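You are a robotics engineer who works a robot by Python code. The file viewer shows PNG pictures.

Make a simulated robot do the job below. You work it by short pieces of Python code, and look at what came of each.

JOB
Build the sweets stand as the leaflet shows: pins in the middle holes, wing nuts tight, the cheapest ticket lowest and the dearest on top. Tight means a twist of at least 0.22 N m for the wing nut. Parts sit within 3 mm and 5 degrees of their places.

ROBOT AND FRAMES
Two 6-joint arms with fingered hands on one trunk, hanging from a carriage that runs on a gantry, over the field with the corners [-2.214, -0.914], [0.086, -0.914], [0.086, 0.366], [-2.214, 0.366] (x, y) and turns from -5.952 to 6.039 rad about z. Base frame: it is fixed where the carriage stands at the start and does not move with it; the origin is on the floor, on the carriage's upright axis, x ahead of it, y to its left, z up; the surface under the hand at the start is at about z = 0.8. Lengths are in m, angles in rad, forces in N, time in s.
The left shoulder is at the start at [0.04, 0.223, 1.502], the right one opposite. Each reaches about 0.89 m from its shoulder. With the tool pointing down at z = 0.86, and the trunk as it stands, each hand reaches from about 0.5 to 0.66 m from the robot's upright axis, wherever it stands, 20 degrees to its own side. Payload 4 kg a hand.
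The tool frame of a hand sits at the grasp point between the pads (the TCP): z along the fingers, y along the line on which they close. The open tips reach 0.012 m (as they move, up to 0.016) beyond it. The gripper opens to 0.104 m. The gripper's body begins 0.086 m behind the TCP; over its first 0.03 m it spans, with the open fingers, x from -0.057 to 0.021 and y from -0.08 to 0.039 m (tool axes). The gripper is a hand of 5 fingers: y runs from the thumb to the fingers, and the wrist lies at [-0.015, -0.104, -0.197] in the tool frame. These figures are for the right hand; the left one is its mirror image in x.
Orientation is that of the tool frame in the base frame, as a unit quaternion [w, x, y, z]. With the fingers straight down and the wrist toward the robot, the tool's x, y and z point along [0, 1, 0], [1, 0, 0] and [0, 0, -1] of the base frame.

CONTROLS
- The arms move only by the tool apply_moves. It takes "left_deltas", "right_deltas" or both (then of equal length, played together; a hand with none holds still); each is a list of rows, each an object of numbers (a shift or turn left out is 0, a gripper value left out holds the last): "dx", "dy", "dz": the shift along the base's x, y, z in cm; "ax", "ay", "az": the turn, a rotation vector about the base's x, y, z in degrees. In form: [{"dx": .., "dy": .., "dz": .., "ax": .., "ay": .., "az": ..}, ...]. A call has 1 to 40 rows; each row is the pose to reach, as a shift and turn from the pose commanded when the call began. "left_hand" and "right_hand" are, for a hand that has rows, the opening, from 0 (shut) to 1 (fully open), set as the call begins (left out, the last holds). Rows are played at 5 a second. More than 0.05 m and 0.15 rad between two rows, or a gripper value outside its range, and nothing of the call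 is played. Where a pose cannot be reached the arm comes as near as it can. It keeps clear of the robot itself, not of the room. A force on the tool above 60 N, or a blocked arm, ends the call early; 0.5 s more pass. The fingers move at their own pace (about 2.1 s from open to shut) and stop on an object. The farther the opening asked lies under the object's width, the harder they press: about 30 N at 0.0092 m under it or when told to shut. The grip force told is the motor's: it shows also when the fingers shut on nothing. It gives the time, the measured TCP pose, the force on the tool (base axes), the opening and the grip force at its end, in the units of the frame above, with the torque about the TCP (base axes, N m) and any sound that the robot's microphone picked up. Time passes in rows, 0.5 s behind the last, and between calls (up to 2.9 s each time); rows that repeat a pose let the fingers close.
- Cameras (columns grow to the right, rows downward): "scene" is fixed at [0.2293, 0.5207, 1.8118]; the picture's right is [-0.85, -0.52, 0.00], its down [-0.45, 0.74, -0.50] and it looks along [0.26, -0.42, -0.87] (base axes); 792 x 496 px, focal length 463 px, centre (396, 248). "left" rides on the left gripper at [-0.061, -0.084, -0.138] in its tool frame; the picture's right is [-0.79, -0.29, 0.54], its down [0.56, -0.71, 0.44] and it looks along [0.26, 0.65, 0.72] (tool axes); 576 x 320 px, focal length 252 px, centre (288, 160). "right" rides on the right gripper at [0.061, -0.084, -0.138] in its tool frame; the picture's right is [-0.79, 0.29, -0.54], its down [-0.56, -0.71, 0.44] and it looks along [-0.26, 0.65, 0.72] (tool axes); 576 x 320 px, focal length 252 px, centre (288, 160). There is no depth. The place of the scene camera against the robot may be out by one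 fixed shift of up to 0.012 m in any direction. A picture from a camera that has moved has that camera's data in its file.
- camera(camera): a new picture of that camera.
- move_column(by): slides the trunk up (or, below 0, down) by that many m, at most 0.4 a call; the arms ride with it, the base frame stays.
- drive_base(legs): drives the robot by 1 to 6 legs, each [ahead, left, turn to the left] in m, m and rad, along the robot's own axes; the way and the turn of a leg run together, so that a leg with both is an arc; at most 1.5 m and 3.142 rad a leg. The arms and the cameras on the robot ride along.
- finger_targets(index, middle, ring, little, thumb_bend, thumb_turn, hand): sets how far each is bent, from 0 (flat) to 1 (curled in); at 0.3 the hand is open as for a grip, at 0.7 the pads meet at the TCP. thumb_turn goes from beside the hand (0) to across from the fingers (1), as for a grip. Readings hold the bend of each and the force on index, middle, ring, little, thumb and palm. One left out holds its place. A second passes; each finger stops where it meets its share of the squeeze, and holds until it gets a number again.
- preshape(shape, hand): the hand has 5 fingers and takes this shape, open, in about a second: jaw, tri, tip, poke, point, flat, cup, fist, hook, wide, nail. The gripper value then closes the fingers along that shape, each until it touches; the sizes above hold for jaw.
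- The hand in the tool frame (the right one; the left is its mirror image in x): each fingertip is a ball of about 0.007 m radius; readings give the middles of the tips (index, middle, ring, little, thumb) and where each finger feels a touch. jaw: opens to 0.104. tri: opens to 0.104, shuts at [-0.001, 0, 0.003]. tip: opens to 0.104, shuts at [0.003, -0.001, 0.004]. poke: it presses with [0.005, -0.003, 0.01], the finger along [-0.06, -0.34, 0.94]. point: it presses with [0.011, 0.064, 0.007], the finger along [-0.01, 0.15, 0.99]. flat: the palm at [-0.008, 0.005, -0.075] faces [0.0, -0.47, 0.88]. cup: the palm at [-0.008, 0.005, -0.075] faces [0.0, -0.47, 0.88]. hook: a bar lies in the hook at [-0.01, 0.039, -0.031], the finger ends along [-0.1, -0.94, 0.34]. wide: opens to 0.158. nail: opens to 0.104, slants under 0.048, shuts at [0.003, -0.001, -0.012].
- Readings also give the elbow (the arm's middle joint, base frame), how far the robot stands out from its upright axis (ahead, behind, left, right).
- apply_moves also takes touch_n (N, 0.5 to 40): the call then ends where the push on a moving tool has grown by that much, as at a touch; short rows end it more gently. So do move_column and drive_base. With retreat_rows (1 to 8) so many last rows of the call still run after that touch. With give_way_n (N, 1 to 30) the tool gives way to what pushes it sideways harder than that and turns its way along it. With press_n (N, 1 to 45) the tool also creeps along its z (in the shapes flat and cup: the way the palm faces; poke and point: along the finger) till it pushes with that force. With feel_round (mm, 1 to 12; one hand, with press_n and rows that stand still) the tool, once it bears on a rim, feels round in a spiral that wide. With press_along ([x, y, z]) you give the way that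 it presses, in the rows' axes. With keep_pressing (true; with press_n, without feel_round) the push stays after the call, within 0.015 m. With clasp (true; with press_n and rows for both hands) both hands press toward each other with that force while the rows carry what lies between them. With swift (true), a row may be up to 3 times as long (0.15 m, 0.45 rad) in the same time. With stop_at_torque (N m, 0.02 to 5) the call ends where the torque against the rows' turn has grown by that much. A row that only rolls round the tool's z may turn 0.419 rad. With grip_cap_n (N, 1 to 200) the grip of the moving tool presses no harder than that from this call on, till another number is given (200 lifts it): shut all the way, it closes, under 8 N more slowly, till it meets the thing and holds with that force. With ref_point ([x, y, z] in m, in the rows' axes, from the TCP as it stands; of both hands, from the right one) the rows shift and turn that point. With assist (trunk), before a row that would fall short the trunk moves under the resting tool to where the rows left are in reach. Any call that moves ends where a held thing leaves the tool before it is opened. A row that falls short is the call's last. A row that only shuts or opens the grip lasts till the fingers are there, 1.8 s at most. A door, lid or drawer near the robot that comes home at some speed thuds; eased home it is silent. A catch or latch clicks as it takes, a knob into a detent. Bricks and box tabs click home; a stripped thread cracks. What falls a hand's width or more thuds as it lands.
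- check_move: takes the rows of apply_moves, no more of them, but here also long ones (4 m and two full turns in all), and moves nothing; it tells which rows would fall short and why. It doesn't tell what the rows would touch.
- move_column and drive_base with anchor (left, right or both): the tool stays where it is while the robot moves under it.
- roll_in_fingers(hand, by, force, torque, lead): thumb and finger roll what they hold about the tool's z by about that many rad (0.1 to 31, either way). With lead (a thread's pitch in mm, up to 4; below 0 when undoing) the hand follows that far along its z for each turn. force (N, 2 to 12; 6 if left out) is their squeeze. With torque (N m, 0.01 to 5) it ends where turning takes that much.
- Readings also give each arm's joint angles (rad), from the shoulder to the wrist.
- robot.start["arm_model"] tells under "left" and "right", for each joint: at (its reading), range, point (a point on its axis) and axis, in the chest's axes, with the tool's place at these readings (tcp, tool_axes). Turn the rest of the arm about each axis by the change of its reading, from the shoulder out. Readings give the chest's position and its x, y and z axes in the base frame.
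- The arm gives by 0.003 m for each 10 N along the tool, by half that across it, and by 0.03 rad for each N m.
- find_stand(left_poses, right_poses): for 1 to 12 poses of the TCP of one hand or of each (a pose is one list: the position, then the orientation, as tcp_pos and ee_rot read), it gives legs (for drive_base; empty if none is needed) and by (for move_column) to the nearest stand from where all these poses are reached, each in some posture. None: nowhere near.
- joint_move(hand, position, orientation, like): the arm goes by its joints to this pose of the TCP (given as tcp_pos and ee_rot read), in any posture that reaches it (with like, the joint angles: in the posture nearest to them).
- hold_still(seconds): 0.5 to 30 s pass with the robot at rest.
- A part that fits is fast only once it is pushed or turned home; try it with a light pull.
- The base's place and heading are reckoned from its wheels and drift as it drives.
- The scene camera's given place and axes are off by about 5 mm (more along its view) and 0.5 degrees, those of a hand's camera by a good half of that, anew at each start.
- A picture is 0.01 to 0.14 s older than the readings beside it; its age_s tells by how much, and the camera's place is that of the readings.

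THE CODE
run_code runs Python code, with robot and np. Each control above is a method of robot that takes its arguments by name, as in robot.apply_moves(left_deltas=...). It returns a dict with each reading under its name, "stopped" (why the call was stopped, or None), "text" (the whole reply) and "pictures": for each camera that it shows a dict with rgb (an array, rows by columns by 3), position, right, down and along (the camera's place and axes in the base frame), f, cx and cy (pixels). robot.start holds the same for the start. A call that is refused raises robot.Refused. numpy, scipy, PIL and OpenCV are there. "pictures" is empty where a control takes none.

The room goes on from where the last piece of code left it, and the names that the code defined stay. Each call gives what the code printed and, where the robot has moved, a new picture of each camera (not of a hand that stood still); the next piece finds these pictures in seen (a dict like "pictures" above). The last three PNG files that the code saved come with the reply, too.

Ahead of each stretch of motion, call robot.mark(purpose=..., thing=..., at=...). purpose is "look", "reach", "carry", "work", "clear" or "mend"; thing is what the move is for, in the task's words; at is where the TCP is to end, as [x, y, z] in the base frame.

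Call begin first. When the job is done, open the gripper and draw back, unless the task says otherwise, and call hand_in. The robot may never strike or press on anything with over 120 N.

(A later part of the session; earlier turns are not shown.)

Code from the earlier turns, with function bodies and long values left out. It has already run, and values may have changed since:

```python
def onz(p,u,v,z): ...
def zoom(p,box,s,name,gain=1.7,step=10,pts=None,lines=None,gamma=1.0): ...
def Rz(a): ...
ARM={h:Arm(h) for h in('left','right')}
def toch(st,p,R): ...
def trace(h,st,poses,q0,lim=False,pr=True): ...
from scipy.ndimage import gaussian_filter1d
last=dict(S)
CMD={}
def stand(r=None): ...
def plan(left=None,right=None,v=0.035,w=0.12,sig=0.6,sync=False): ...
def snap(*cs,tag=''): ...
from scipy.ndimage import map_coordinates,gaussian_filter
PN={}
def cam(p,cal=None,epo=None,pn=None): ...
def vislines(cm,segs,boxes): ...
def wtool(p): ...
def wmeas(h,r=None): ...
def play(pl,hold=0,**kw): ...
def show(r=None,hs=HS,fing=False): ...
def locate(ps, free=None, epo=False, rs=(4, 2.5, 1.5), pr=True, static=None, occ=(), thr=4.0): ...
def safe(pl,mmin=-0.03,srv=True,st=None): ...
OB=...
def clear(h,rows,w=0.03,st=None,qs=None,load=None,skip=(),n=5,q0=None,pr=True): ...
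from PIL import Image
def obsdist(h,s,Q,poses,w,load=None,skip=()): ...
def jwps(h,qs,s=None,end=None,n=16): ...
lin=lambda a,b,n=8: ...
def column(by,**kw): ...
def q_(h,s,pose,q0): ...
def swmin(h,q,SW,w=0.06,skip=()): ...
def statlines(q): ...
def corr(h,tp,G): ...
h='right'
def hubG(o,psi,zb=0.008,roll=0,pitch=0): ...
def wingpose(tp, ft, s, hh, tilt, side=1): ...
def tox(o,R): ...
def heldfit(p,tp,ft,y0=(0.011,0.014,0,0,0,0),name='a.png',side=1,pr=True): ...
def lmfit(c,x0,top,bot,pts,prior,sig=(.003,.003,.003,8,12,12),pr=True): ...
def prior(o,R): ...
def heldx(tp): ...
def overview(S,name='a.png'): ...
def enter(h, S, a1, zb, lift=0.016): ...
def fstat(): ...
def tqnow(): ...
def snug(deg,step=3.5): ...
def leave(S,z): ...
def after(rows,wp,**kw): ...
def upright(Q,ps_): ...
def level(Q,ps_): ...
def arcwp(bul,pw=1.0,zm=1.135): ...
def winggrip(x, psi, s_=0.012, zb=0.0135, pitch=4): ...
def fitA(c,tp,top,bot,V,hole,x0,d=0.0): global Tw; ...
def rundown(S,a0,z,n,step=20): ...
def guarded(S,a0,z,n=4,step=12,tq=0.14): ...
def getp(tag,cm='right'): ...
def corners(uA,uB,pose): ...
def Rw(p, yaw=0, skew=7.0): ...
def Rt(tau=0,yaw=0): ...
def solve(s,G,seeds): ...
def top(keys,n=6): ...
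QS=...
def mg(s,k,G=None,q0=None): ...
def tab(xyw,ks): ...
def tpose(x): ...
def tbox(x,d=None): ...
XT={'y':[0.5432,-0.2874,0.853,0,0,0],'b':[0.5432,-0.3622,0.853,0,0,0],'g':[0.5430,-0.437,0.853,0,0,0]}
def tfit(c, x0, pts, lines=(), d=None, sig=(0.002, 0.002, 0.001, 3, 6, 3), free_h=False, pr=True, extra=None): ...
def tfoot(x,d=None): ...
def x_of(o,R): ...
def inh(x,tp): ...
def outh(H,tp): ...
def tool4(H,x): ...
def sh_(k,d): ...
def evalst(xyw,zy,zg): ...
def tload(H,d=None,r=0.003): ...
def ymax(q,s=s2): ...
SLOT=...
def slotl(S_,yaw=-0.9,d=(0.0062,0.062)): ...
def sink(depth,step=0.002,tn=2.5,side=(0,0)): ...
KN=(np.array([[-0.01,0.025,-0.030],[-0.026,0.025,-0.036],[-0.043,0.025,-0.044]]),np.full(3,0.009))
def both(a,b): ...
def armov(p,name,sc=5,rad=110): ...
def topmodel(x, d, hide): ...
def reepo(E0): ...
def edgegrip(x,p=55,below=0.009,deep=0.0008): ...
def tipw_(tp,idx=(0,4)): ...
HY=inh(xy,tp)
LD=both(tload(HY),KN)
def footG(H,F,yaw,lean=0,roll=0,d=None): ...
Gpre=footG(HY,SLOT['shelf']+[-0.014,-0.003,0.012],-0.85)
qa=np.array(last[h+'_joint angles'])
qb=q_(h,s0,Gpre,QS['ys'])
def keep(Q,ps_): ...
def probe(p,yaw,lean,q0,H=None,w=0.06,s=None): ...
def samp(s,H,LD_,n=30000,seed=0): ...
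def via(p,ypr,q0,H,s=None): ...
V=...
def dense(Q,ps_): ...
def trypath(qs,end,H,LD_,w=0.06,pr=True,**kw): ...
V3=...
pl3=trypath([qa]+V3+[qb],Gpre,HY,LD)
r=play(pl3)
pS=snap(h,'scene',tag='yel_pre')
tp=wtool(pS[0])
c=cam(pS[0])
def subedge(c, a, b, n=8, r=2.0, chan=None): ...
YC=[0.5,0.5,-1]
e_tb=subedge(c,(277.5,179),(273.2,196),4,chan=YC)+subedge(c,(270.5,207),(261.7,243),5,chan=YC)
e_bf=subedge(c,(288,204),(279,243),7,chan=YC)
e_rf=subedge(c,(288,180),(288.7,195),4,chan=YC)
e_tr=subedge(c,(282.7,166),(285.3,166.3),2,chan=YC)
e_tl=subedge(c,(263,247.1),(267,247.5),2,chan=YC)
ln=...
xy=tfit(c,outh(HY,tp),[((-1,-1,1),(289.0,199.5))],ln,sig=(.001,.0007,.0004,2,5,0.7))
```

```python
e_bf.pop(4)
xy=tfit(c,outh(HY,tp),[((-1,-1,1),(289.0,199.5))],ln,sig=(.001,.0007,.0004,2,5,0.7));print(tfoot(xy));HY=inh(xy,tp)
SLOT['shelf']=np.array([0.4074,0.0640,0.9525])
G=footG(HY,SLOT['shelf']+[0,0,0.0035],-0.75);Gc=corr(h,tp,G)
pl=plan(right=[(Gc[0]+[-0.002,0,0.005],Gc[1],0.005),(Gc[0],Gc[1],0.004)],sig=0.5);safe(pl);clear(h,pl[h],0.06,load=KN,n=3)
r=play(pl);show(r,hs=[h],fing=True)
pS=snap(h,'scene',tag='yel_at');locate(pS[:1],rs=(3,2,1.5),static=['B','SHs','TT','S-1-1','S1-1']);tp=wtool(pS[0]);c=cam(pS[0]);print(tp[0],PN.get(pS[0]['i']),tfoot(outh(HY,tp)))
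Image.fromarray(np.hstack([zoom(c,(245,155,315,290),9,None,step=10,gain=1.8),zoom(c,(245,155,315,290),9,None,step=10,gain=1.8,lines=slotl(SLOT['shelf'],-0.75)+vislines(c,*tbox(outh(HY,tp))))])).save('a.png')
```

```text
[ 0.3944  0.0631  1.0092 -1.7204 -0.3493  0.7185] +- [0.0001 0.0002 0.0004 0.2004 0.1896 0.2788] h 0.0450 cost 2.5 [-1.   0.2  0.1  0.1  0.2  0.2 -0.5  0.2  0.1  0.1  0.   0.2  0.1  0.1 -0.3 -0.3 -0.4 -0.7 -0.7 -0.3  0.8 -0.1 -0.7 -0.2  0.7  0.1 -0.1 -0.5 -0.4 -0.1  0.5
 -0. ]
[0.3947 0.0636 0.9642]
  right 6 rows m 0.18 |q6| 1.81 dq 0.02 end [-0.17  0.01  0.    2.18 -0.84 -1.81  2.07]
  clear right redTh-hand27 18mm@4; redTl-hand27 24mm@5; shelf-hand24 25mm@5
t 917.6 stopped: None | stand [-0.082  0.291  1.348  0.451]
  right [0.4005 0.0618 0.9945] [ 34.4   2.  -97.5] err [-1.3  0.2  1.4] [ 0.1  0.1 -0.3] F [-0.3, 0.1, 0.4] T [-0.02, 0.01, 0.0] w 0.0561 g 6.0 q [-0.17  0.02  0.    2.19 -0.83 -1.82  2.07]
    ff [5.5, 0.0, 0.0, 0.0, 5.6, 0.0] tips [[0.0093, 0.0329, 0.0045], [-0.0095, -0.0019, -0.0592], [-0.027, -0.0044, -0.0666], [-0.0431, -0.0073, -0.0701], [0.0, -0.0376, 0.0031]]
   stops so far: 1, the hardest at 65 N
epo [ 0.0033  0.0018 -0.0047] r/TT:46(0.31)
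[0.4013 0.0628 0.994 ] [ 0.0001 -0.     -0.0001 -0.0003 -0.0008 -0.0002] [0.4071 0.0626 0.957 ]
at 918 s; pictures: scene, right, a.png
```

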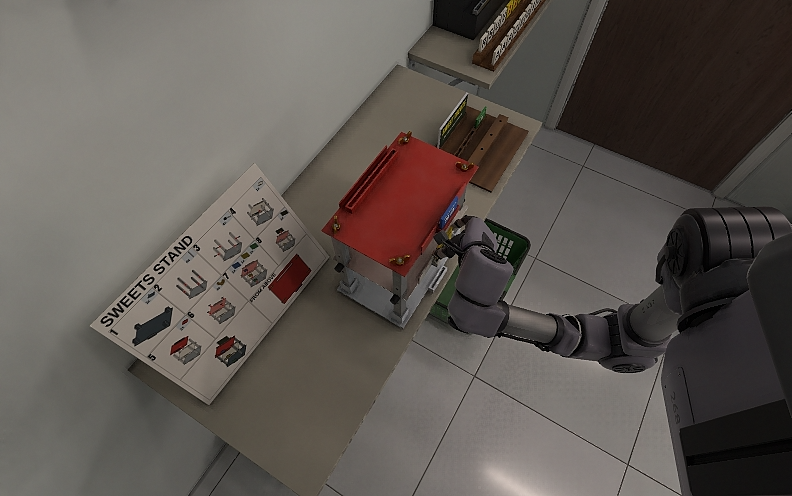

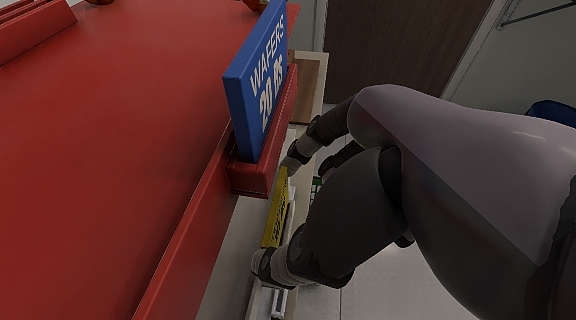

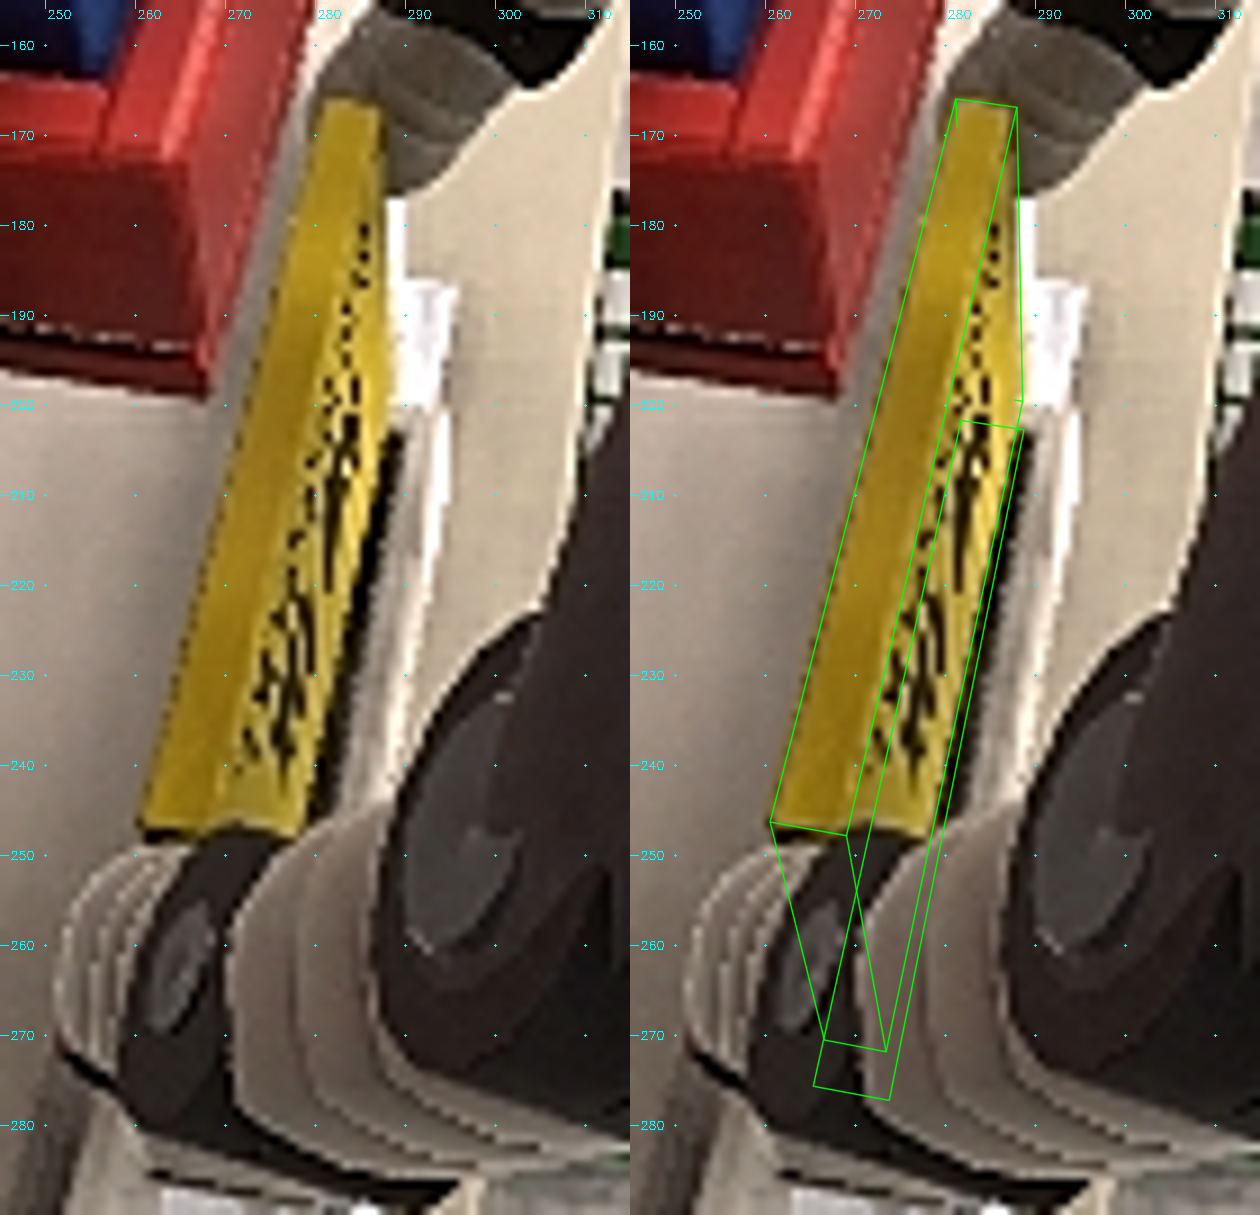

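```python
cP=cam(getp('yel_pre'))
ef=subedge(c,(289.6,206),(282,242),7,r=1.2);print([tuple(map(float,e)) for e in ef]);Fq=np.array([onz(c,*u,0.9525) for u in ef]);print(Fq[:,:2])
eo=subedge(c,(294.7,205),(290,235),5,r=1.2);print(np.array([onz(c,*u,0.9375) for u in eo])[:,:2])
print('far end',onz(c,289,202.7,0.9525),onz(c,291,200.0,0.9525))
e_tb=subedge(c,(277.5,179),(261.7,243),8,chan=YC);e_bf=subedge(c,(287.8,204),(278.8,243),7,chan=YC,r=1.0);e_rf=subedge(c,(288,180),(288.7,195),4,chan=YC);e_tr=subedge(c,(282.7,166),(285.3,166.3),2,chan=YC);e_tl=subedge(c,(263,247.1),(267,247.5),2,chan=YC)
ln=[((1,-1,0),(1,1,0),e_tb),((-1,-1,1),(-1,1,1),e_bf),((-1,-1,0),(-1,-1,1),e_rf),((1,-1,0),(-1,-1,0),e_tr),((1,1,0),(-1,1,0),e_tl)]
xy=tfit(c,outh(HY,tp),[],ln,sig=(.001,.0005,.0003,2,5,0.5));print(tfoot(xy))
Image.fromarray(np.hstack([zoom(cP,(235,262,285,300),14,None,step=5,gain=2.2),zoom(c,(250,262,300,300),14,None,step=5,gain=2.2)])).save('a.png')
```

```text
[(289.8, 206.04), (288.28, 211.99), (287.14, 218.02), (286.0, 224.04), (284.73, 230.04), (283.83, 236.12), (282.93, 242.2)]
[[0.4025 0.0361]
 [0.4029 0.042 ]
 [0.4029 0.0477]
 [0.4029 0.0532]
 [0.4031 0.0585]
 [0.4029 0.0636]
 [0.4028 0.0686]]
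[[0.3993 0.0258]
 [0.3989 0.0337]
 [0.3989 0.0412]
 [0.3992 0.0485]
 [0.3993 0.0554]]
far end [0.4037 0.033  0.9525] [0.4024 0.03   0.9525]
[ 0.4072  0.0628  1.002  -0.9549  0.0266 -0.0916] +- [0.0001 0.0002 0.0003 0.203  0.1893 0.3357] h 0.0450 cost 1.8 [-0.2  0.4  0.2  0.1  0.3  0.1 -0.  -0.2  0.2  0.5  0.1  0.  -0.  -0.5 -0.2 -0.7 -0.7 -0.3  0.9  0.  -0.2 -0.5  0.7  0.  -0.1 -0.1  0.1 -0.   0.3  0. ]
[0.4072 0.0627 0.957 ]
at 918 s; pictures: a.png
```

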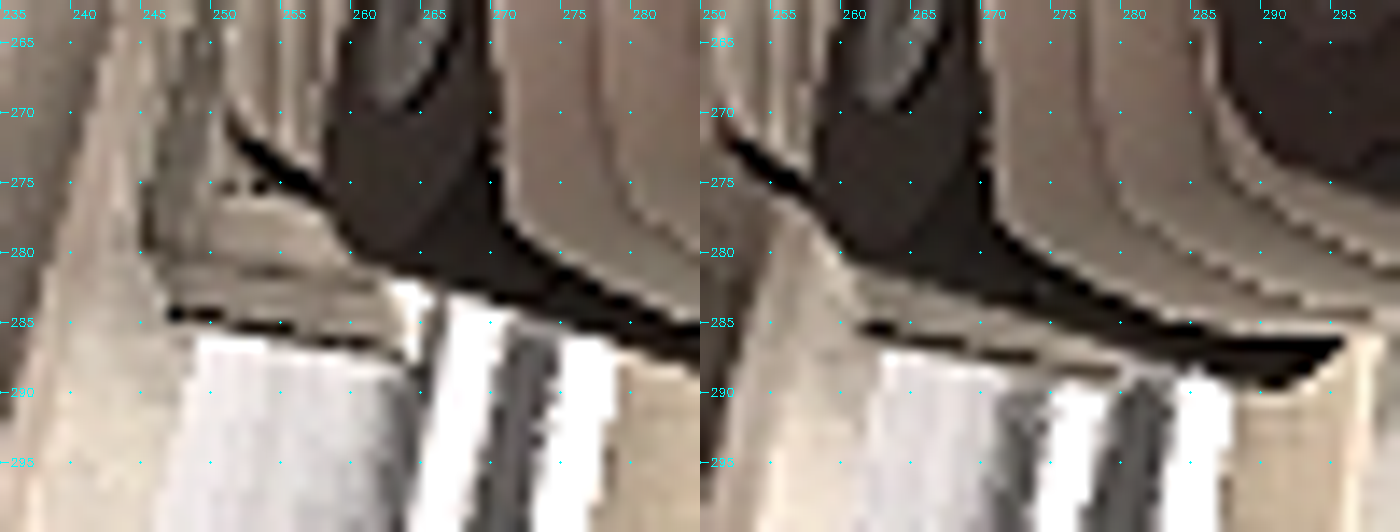

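```python
print(onz(cP,246.9,284.3,0.9395),onz(c,261.5,285.3,0.9395))
HY=inh(xy,tp)
def sink2(depth,side,tn=3.0,step=0.0025):
    p0,R0=CMD[h];z0=wmeas(h)[0][2];n=int(np.ceil((depth-0.001)/step));s_=np.r_[side,0]
    rows=[(p0+s_*0.7+[0,0,-0.0003],R0),(p0+s_+[0,0,-0.001],R0)]+[(p0+s_+[0,0,-0.001-(depth-0.001)*k/n],R0) for k in range(1,n+1)]
    r=play({h:rows},touch_n=tn);print('sank %.1f mm'%((z0-wmeas(h)[0][2])*1000));show(r,hs=[h],fing=True);return r
r=sink2(0.019,[-0.0011,0.0012])
def tklook(tag,H,S_,yaw=-0.75,box=(245,155,315,290),sc=9):
    global pS,tp,c
    pS=snap(h,'scene',tag=tag);locate(pS[:1],rs=(3,2,1.5),static=['B','SHs','TT','S-1-1','S1-1'],pr=False);tp=wtool(pS[0]);c=cam(pS[0]);print(tp[0],PN.get(pS[0]['i']),'foot',tfoot(outh(H,tp)))
    Image.fromarray(np.hstack([zoom(c,box,sc,None,step=10,gain=1.8),zoom(c,box,sc,None,step=10,gain=1.8,lines=slotl(S_,yaw)+vislines(c,*tbox(outh(H,tp))))])).save('a.png')
tklook('yel_in',HY,SLOT['shelf'])
```

```text
[0.4148 0.0991 0.9395] [0.4141 0.0986 0.9395]
sank 19.9 mm
t 920.1 stopped: None | stand [-0.082  0.291  1.348  0.451]
  right [0.4003 0.064  0.9746] [ 34.4   2.  -97.5] err [-0.3  1.2  0.5] [ 0.1  0.1 -0.3] F [0.4, -0.8, 1.7] T [-0.03, 0.0, -0.01] w 0.0537 g 6.1 q [-0.2   0.01  0.    2.14 -0.83 -1.76  2.12]
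    ff [4.7, 0.1, 0.0, 0.0, 3.5, 0.0] tips [[0.0086, 0.0327, 0.0044], [-0.0095, -0.0019, -0.0592], [-0.027, -0.0044, -0.0666], [-0.0431, -0.0073, -0.0701], [0.0001, -0.0349, 0.003]]
   stops so far: 1, the hardest at 65 N
[0.4018 0.0643 0.9733] [ 0.0011 -0.0004 -0.001  -0.0021 -0.0005  0.0013] foot [0.4077 0.0641 0.9363]
at 920 s; pictures: scene, right, a.png
```

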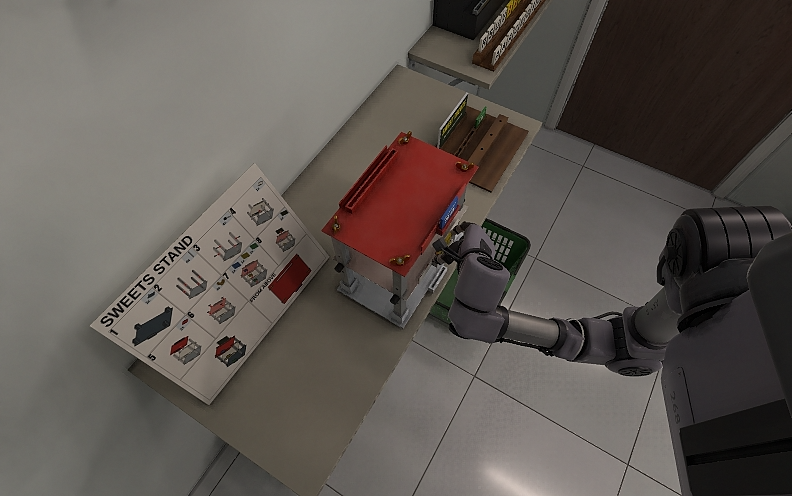

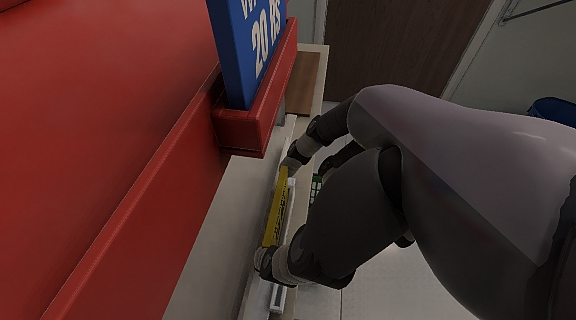

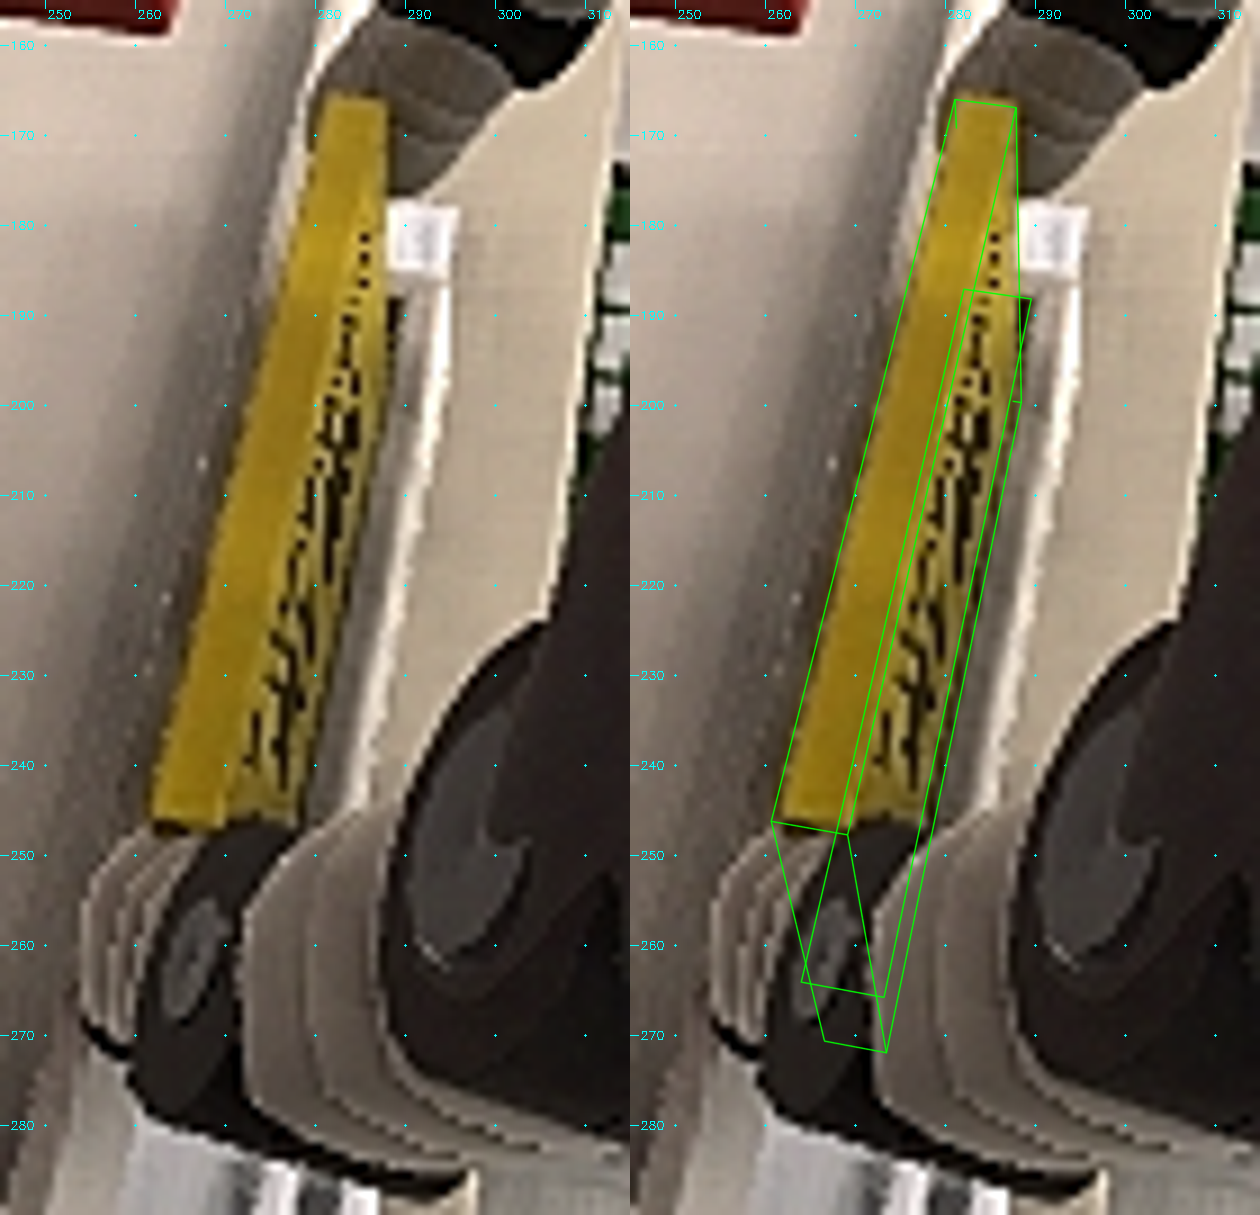

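```python
OB['tkY']=(np.array([0.4074,0.064,0.961]),np.array([.0025,.03,.0225]),Rz(-0.75))
s0=stand();GG=edgegrip(XT['g']);hovG=(GG[0]+[-0.008,0,0.04],GG[1])
for zt in (1.24,1.26,1.28,1.29,1.30,1.32):
    s=[s0[0],s0[1],zt,s0[3]];o=[]
    for G_ in (GG,hovG):
        q,e=ARM[h].ik(*toch(s,*G_),np.array(QS['gp'],float),it=60,lim=False);o.append('%s e%.3f d%.0f'%(np.round(q,2),e,1000*obsdist(h,s,[q],[G_],0.076,KN,('tkG',))[0]))
    print(zt,*o)
```

```text
1.24 [-0.64  1.3   0.    1.01  0.57 -0.56  2.57] e0.000 d6 [-1.01  1.53  0.    1.2   0.78 -0.46  2.79] e0.105 d46
1.26 [-0.44  1.18  0.    0.92  0.51 -0.59  2.41] e0.000 d6 [-1.26  1.61  0.    1.08  0.62 -0.3   3.16] e0.040 d46
1.28 [-0.29  1.09  0.    0.82  0.45 -0.58  2.29] e0.000 d6 [-0.8   1.36  0.    1.05  0.56 -0.5   2.74] e0.000 d46
1.29 [-0.22  1.06  0.    0.76  0.42 -0.56  2.24] e0.000 d6 [-0.65  1.27  0.    1.01  0.54 -0.54  2.6 ] e0.000 d46
1.3 [-0.14  1.02  0.    0.69  0.4  -0.54  2.19] e0.000 d6 [-0.54  1.21  0.    0.97  0.51 -0.56  2.51] e0.000 d46
1.32 [ 0.03  0.96  0.    0.51  0.35 -0.47  2.07] e0.000 d6 [-0.38  1.12  0.    0.87  0.45 -0.57  2.37] e0.000 d46
at 920 s; pictures: none, as the robot has not moved
```

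```python
ZG=1.295;DZ=s0[2]-ZG;hiG=(hovG[0]+[0,0,DZ],hovG[1]);s1=[s0[0],s0[1],ZG,s0[3]]
p0,R0=CMD[h];qa=np.array(last[h+'_joint angles']);qb=q_(h,s0,hiG,[-0.6,1.24,0,1.0,0.52,-0.55,2.55]);print(np.round(qb,2))
out=(p0+[-0.022,-0.001,0.004],R0);qo=q_(h,s0,out,qa)
Vb=[via([0.338,-0.055,0.94],(5,3,-4),V3[2],HY),via([0.37,-0.185,0.895],(8,7,-13),V3[1],HY),via([0.455,-0.32,0.915],(5,7,-17),V3[0],HY)]
qs=[qo]+Vb+[qb]
rows=[CMD[h]]*2+[(p0+[-0.002,0,0.0005],R0),(p0+[-0.009,0,0.002],R0),out]
pl=after(rows,jwps(h,qs,end=hiG,n=20),v=0.035,w=0.11,sig=0.7)
try:safe(pl)
except RuntimeError as e:print(e)
clear(h,pl[h][5:],0.076,load=KN,n=6,q0=qo)
for p_,R_ in [x[:2] for x in pl[h][::2]]:print(p_,np.round(outh(HY,(p_,R_))[3:],1))
print(np.round(trace(h,s0,pl[h],qa,pr=False)[8::2],2))
```

```text
[-0.59  1.24  0.    0.99  0.52 -0.56  2.55]
[0.338, -0.055, 0.94] [-0.72  0.5   0.    2.27 -0.47 -1.67  2.54] e 0.000
[0.37, -0.185, 0.895] [-0.98  0.99  0.    1.96 -0.24 -1.42  2.94] e 0.000
[0.455, -0.32, 0.915] [-1.2   1.46  0.    1.59  0.09 -1.08  3.29] e 0.008
  right 25 rows m -0.25 |q6| 0.56 dq 0.21 end [-0.59  1.24  0.    0.99  0.52 -0.56  2.55]
right hand would fall short: row 14, 15, 16, 17, 18, 19, 20, 21, 22, 23, 24, 25 (row 14: joint 6 at its end (1 is at the shoulder); short by 0.011 m and 0.0 rad; another posture of the arm reaches the last pose; with assist the robot looks for a place from which the rows are in reach)
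right fingertips at the last pose, as now bent (base frame): [[0.534, -0.471, 0.938], [0.487, -0.434, 0.981], [0.4
path not safe
  clear right tkY-hand24 18mm@0; shelfH-hand24 22mm@0; shelf-hand24 30mm@0; shelf2-hand24 38mm@0; redT-hand40 44mm@9; post-1-1-hand40 46mm@9
[0.4007 0.0628 0.9741] [-0.6 -0.1 -0.2]
[0.3987 0.0628 0.9746] [-0.6 -0.1 -0.2]
[0.3787 0.0618 0.9781] [-0.6 -0.1 -0.2]
[0.3613 0.0187 0.9664] [ 0.5 -0.1 -1.2]
[ 0.3416 -0.0437  0.9448] [ 4.1  2.2 -3.5]
[ 0.3465 -0.1061  0.9161] [ 6.9  5.2 -7.8]
[ 0.3655 -0.1706  0.8982] [  7.9   6.7 -12.1]
[ 0.392  -0.2347  0.8943] [  7.6   7.6 -15.2]
[ 0.4316 -0.2911  0.9019] [  6.1   7.6 -16.7]
[ 0.4791 -0.3384  0.9206] [  3.3   6.4 -16. ]
[ 0.5163 -0.3899  0.9455] [  0.3   4.2 -11.3]
[ 0.5291 -0.4315  0.9445] [-0.1  0.7 -1.5]
[ 0.53   -0.4369  0.9377] [ 0.4 -0.5  1.3]
[[-0.67  0.44  0.    2.27 -0.51 -1.69  2.48]
 [-0.85  0.73  0.    2.16 -0.35 -1.57  2.72]
 [-0.96  0.96  0.    2.   -0.25 -1.45  2.91]
 [-1.07  1.18  0.    1.84 -0.13 -1.32  3.1 ]
 [-1.17  1.38  0.    1.68  0.01 -1.17  3.25]
 [-1.09  1.43  0.    1.5   0.14 -1.02  3.18]
 [-0.98  1.44  0.    1.29  0.3  -0.82  3.05]
 [-0.68  1.29  0.    1.05  0.47 -0.61  2.67]
 [-0.59  1.24  0.    0.99  0.52 -0.56  2.55]]
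at 922 s; pictures: scene
```

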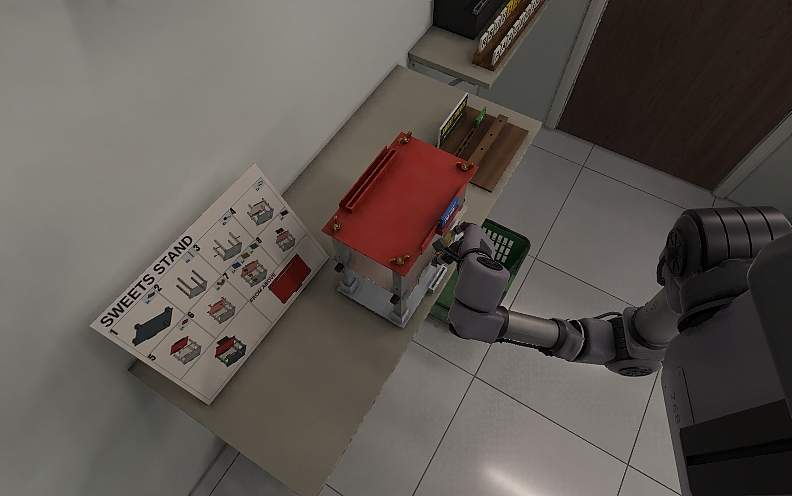

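```python
Vb=[np.array([-0.69,0.5,0,2.27,-0.47,-1.68,2.51]),np.array([-0.88,0.93,0,1.96,-0.22,-1.44,2.82]),np.array([-0.76,1.15,0,1.5,0.08,-1.05,2.78])]
qs=[qo]+Vb+[qb]
pl=after(rows,jwps(h,qs,end=hiG,n=20),v=0.035,w=0.11,sig=0.7)
try:safe(pl)
except RuntimeError as e:print(e)
clear(h,pl[h][8:],0.076,load=KN,n=6,q0=qo)
for p_,R_ in [x[:2] for x in pl[h][::2]]:print(p_,np.round(outh(HY,(p_,R_))[3:],1))
print(swmin(h,qb,lin(s0,s1,6),0.076),swmin('left',last['left_joint angles'],lin(s0,s1,3),0.07))
```

```text
right 24 rows m 0.15 |q6| 0.56 dq 0.17 end [-0.59  1.24  0.    0.99  0.52 -0.56  2.55]
  clear right post-1-1-hand40 17mm@6; redT-hand40 30mm@6; rack-hand24 31mm@8; nutNR-hand40 34mm@6; redTl-hand40 42mm@4; shelfH-hand24 48mm@0
[0.4007 0.0628 0.9741] [-0.6 -0.1 -0.2]
[0.3987 0.0628 0.9746] [-0.6 -0.1 -0.2]
[0.3787 0.0618 0.9781] [-0.6 -0.1 -0.2]
[0.3646 0.02   0.9691] [ 0.8 -0.3 -1.2]
[ 0.3488 -0.0435  0.9479] [ 4.8  2.2 -3.9]
[ 0.3541 -0.1055  0.9175] [ 7.2  5.8 -8.1]
[ 0.3789 -0.166   0.8948] [  8.    8.3 -11.5]
[ 0.4179 -0.2226  0.8841] [  7.8   9.6 -12.6]
[ 0.4606 -0.2778  0.8854] [  6.7   9.7 -11.3]
[ 0.4965 -0.3364  0.8966] [ 4.7  8.2 -7.7]
[ 0.5199 -0.398   0.9177] [ 2.2  3.9 -2.2]
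[ 0.5296 -0.4353  0.9368] [ 0.5 -0.3  1.2]
0.026760229141606605 0.09399760765821545
at 922 s; pictures: scene
```

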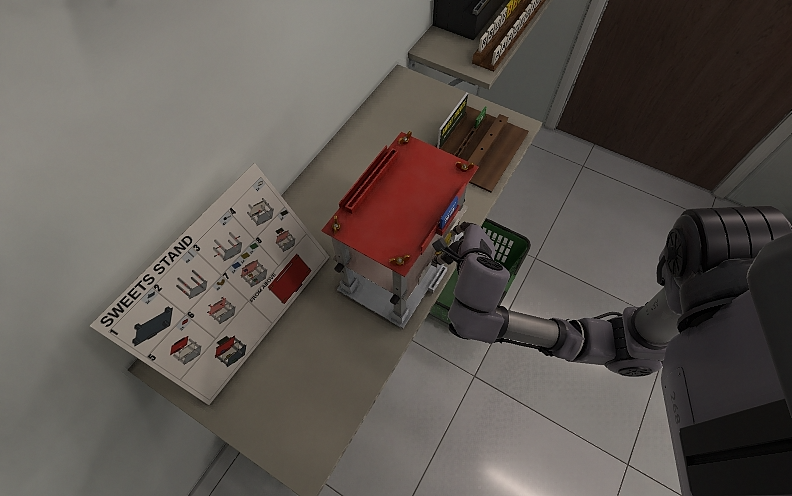

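```python
Vb=[np.array([-0.72,0.51,0,2.27,-0.46,-1.68,2.54]),np.array([-0.935,0.95,0,1.94,-0.24,-1.42,2.87]),np.array([-0.81,1.18,0,1.51,0.06,-1.07,2.83])]
qs=[qo]+Vb+[qb]
pl=after(rows,jwps(h,qs,end=hiG,n=20),v=0.035,w=0.11,sig=0.7)
safe(pl)
d=clear(h,pl[h][8:],0.076,load=KN,n=6,q0=qo)
for p_,R_ in [x[:2] for x in pl[h][::3]]:print(p_,np.round(outh(HY,(p_,R_))[3:],1))
if d>0.026:
    robot.mark(purpose='clear',thing='ticket TOFFEES 10',at=[float(x) for x in out[0]])
    r=play({h:pl[h][:5]},right_hand=0.076/0.104) if False else None
    print('ok')
```

```text
right 24 rows m 0.10 |q6| 0.56 dq 0.16 end [-0.59  1.24  0.    0.99  0.52 -0.56  2.55]
  clear right post-1-1-hand40 31mm@6; rack-hand24 36mm@9; redT-hand40 39mm@6; nutNR-hand40 44mm@6; shelfH-hand24 55mm@0; redTl-hand40 58mm@4
[0.4007 0.0628 0.9741] [-0.6 -0.1 -0.2]
[0.3917 0.0628 0.9761] [-0.6 -0.1 -0.2]
[0.3615 0.0175 0.9668] [ 0.6 -0.  -0.9]
[ 0.3383 -0.0764  0.9305] [ 5.3  4.4 -5.8]
[ 0.3619 -0.1698  0.894 ] [  7.6   8.2 -12.4]
[ 0.4236 -0.2528  0.8853] [  7.3   9.9 -14.5]
[ 0.4886 -0.3329  0.9019] [  4.6   8.7 -10.9]
[ 0.526  -0.4208  0.9307] [ 1.1  1.7 -0.8]
ok
at 922 s; pictures: scene
```

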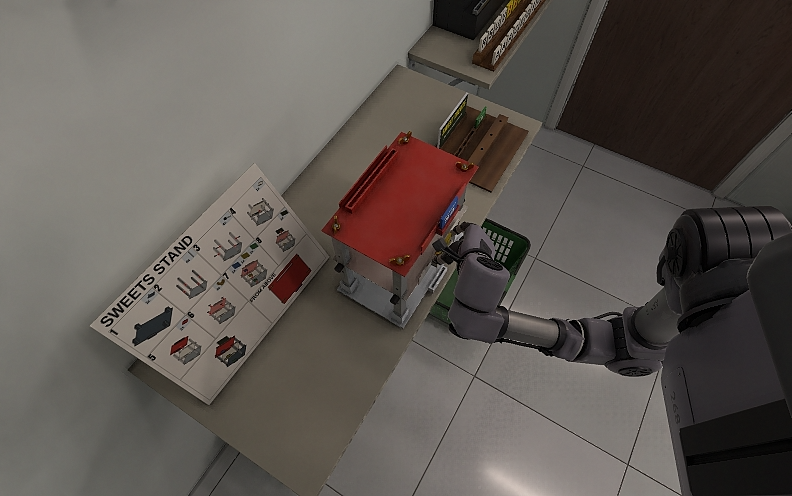

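```python
robot.mark(purpose='clear',thing='ticket TOFFEES 10',at=[float(x) for x in out[0]])
r=play({h:rows},right_hand=0.076/0.104);show(r,hs=[h],fing=True)
pYd=snap(h,'scene',tag='yel_done')
if not r['stopped'] and r['right_width']>0.07:
    robot.mark(purpose='reach',thing='ticket MINTS 5',at=[float(x) for x in GG[0]])
    pl=plan(right=jwps(h,qs,end=hiG,n=20),v=0.035,w=0.11,sig=0.7);safe(pl)
    r=play(pl);show(r,hs=[h])
    if not r['stopped']:
        r=column(float(ZG-stand()[2]))
        pS=snap(h,'scene',tag='grn_hov');locate(pS[:1],rs=(6,3,2,1.5),static=['TR','SG','GT']);tp=wtool(pS[0]);c=cam(pS[0]);print(tp[0],PN.get(pS[0]['i']));show(hs=[h],fing=True)
        zoom(c,(170,130,370,320),6,'a.png',step=20,gain=2.2,lines=statlines(pS[0]))
locate(pYd[:1],rs=(3,2,1.5),static=['B','SHs','TT','S-1-1','S1-1'],pr=False);cy_=cam(pYd[0])
zoom(cy_,(200,140,320,300),7,'b.png',step=20,gain=1.8,lines=vislines(cy_,*tbox([0.4074,0.064,0.9385+0.045,-0.75,0,0])))
```

```text
t 924.0 stopped: None | stand [-0.082  0.291  1.348  0.451]
  right [0.3796 0.0642 0.9773] [ 34.2   2.  -97.5] err [ 1.   2.4 -0.8] [ 0.2  0.3 -0.3] F [0.0, 0.7, 0.0] T [0.0, 0.01, 0.0] w 0.0748 g 0.0 q [-0.26 -0.04  0.    2.2  -0.87 -1.74  2.1 ]
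    ff [0.1, 0.1, 0.0, 0.0, 0.2, 0.1] tips [[0.0106, 0.044, 0.0033], [-0.0096, -0.002, -0.0484], [-0.0267, -0.0067, -0.0563], [-0.0426, -0.01, -0.0614], [-0.0009, -0.0462, 0.0031]]
   stops so far: 1, the hardest at 65 N
  right 20 rows m 0.10 |q6| 0.56 dq 0.16 end [-0.59  1.24  0.    0.99  0.52 -0.56  2.54]
t 928.4 stopped: None | stand [-0.082  0.291  1.348  0.451]
  right [ 0.5302 -0.4366  0.9392] [ 34.5   3.6 -96.1] err [0.2 0.3 1.5] [0.2 0.2 0. ] F [-0.6, -0.4, -0.4] T [-0.01, -0.03, 0.03] w 0.0748 g 0.1 q [-0.59  1.24  0.    0.98  0.54 -0.55  2.52]
   stops so far: 1, the hardest at 65 N
t 929.6 stopped: None | stand [-0.083  0.292  1.296  0.451]
  left [0.391  0.7323 0.93  ] [-23.8  49.9  93.3] err [0.8 2.1 2.5] [ 0.  -0.  -0.1] F [0.9, 0.6, 1.0] T [0.02, 0.0, -0.04] w 0.0657 g 0.1 q [ 0.58  0.01  0.    1.47  0.3  -1.79  1.57]
  right [ 0.5294 -0.4368  0.8847] [ 34.6   3.4 -95.9] err [-0.6  0.1  0.5] [0.  0.2 0.2] F [0.7, 0.7, 0.2] T [-0.02, 0.04, 0.0] w 0.0748 g 0.1 q [-0.57  1.24  0.    0.97  0.54 -0.55  2.51]
   stops so far: 1, the hardest at 65 N
epo [ 0.0033  0.0018 -0.0047] r/TR:11(0.14) r/SG:9(0.21)
[ 0.5317 -0.4364  0.8858] [ 0.0015 -0.0004  0.0012  0.     -0.0003 -0.0003]
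t 929.6 stopped: None | stand [-0.083  0.292  1.296  0.451]
  right [ 0.5294 -0.4368  0.8847] [ 34.6   3.4 -95.9] err [-0.6  0.1  0.5] [0.  0.2 0.2] F [0.7, 0.7, 0.2] T [-0.02, 0.04, 0.0] w 0.0748 g 0.1 q [-0.57  1.24  0.    0.97  0.54 -0.55  2.51]
    ff [0.1, 0.0, 0.0, 0.0, 0.0, 0.0] tips [[0.0106, 0.044, 0.0033], [-0.0096, -0.002, -0.0484], [-0.0267, -0.0067, -0.0563], [-0.0426, -0.01, -0.0614], [-0.0009, -0.0462, 0.0031]]
   stops so far: 1, the hardest at 65 N
at 930 s; pictures: scene, right, left, a.png, b.png
```

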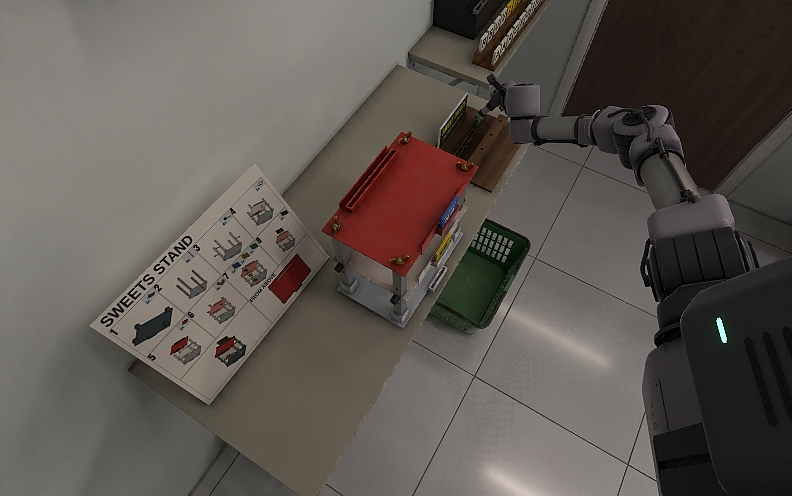

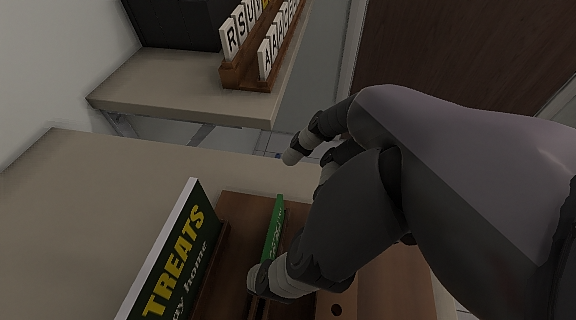

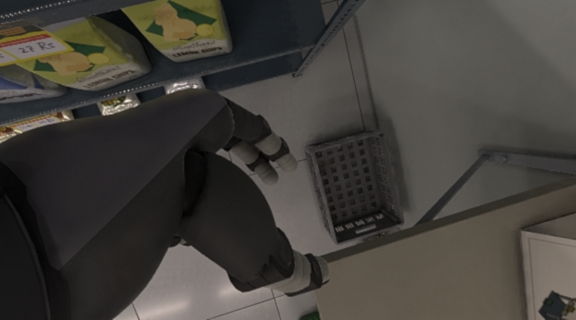

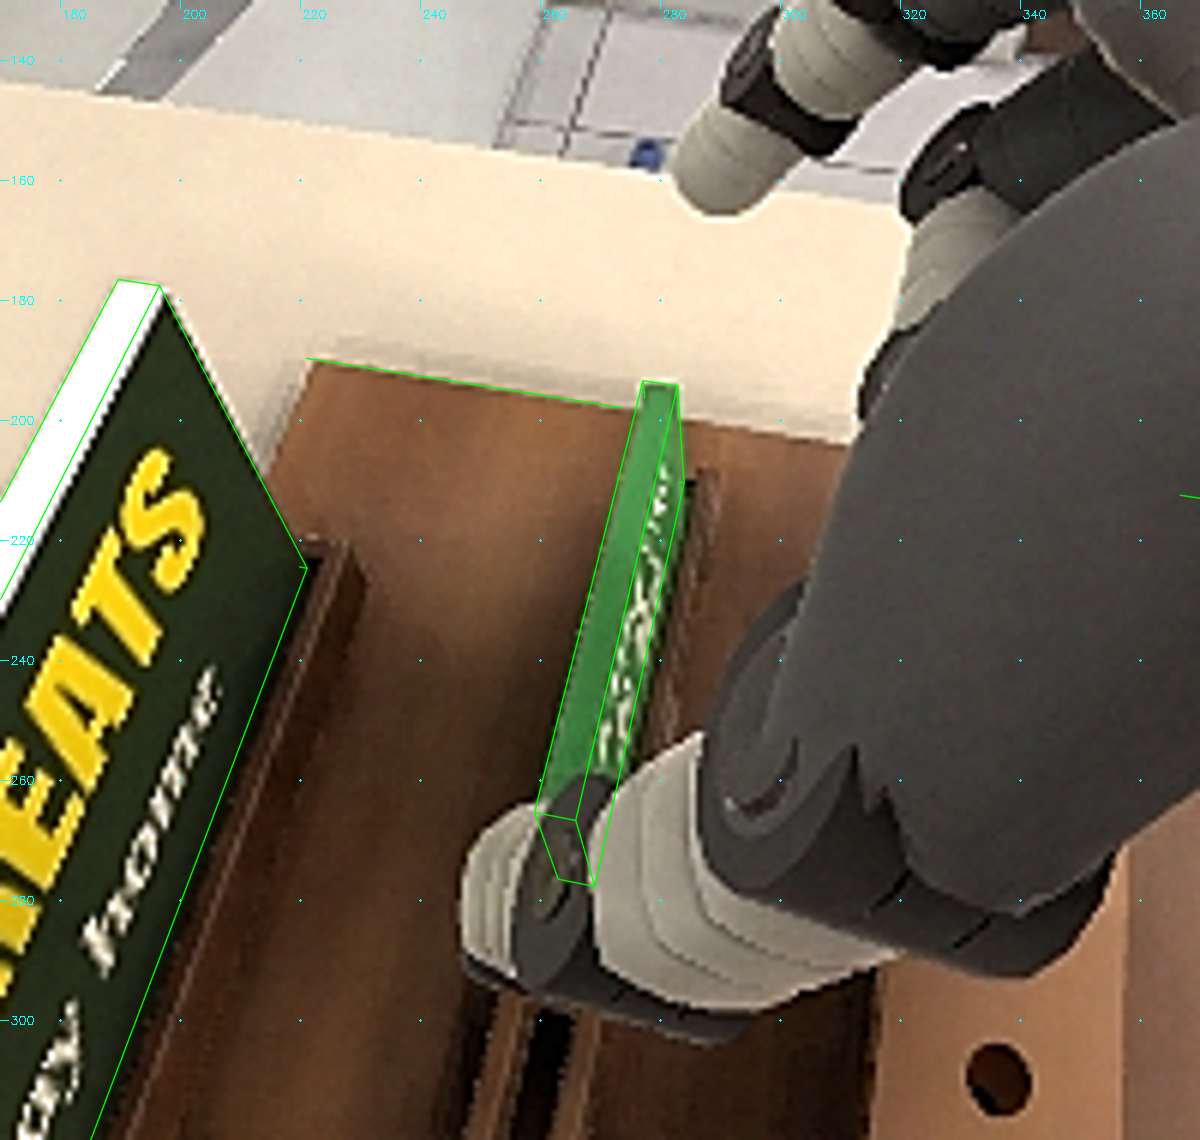

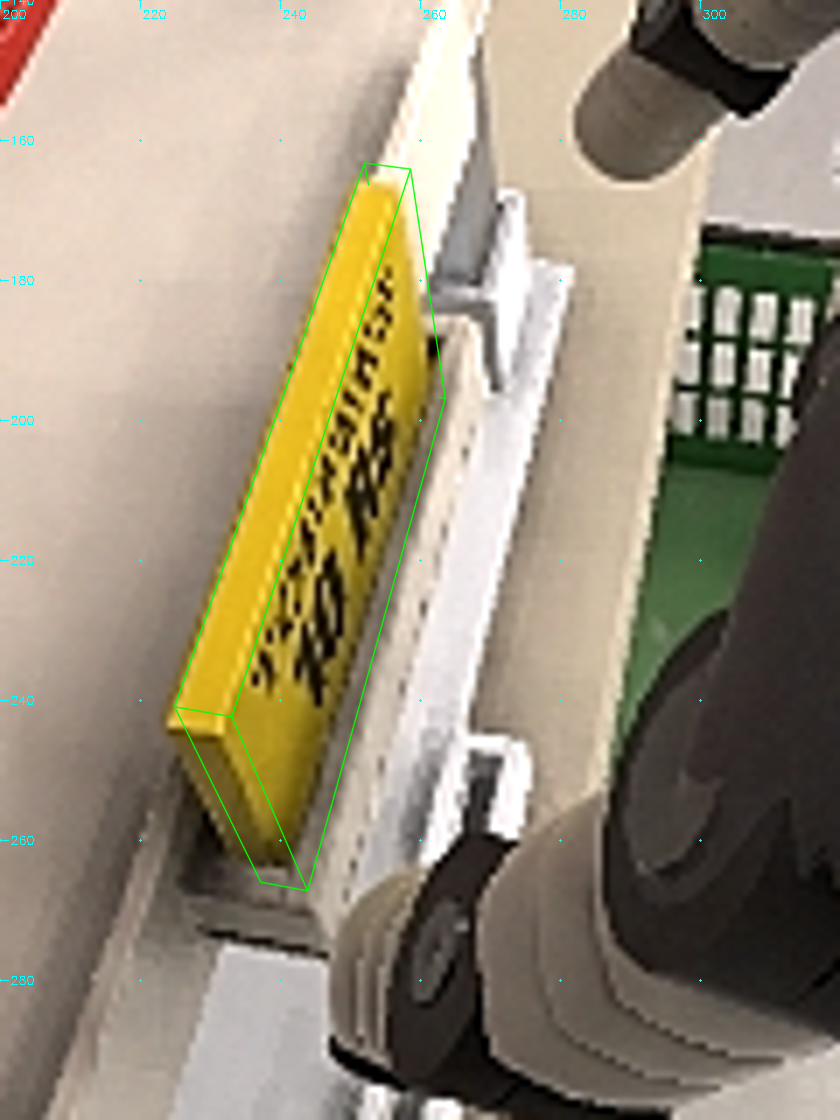

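```python
GG=edgegrip([0.5428,-0.4368,0.853,0,0,0],deep=0.0);Gc=corr(h,tp,GG)
pl=plan(right=[(Gc[0]+[0,0,0.013],Gc[1],0.014),(Gc[0],Gc[1],0.007)],sig=0.5)
safe(pl);clear(h,pl[h],0.076,load=KN)
r=play(pl);show(r,hs=[h],fing=True)
pS=snap(h,'scene',tag='grn_down');locate(pS[:1],rs=(4,2,1.5),static=['TR','SG','GT']);tp=wtool(pS[0]);c=cam(pS[0]);print(tp[0],PN.get(pS[0]['i']),tipw_(tp))
zoom(c,(220,120,340,310),7,'a.png',step=20,gain=2.2,lines=statlines(pS[0]),pts=tipw_(tp))
```

```text
right 6 rows m 0.42 |q6| 0.54 dq 0.12 end [-0.18  1.03  0.    0.72  0.4  -0.54  2.22]
  clear right rack-load2 5mm@5; tkG-hand24 7mm@5; rack-hand19 9mm@5; tkwall-hand24 11mm@5; tkG-load0 25mm@5
t 931.3 stopped: None | stand [-0.083  0.291  1.296  0.451]
  right [ 0.5362 -0.4384  0.8432] [ 34.8   3.6 -96.5] err [ 0.8 -1.1  0.6] [ 0.2  0.2 -0.2] F [0.5, -0.3, -0.6] T [0.03, 0.0, -0.01] w 0.0748 g 0.1 q [-0.17  1.03  0.    0.71  0.42 -0.54  2.2 ]
    ff [0.1, 0.1, 0.0, 0.0, 0.1, 0.0] tips [[0.0106, 0.044, 0.0033], [-0.0096, -0.002, -0.0484], [-0.0267, -0.0067, -0.0563], [-0.0426, -0.01, -0.0614], [-0.0009, -0.0462, 0.0031]]
   stops so far: 1, the hardest at 65 N
epo [ 0.0033  0.0018 -0.0047] r/TR:12(0.10)
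[ 0.5364 -0.4373  0.8427] [ 0.     -0.0002  0.0001 -0.0001 -0.     -0.    ] [array([ 0.5419, -0.4823,  0.8432]), array([ 0.5426, -0.3914,  0.8425])]
at 931 s; pictures: scene, right, a.png
```

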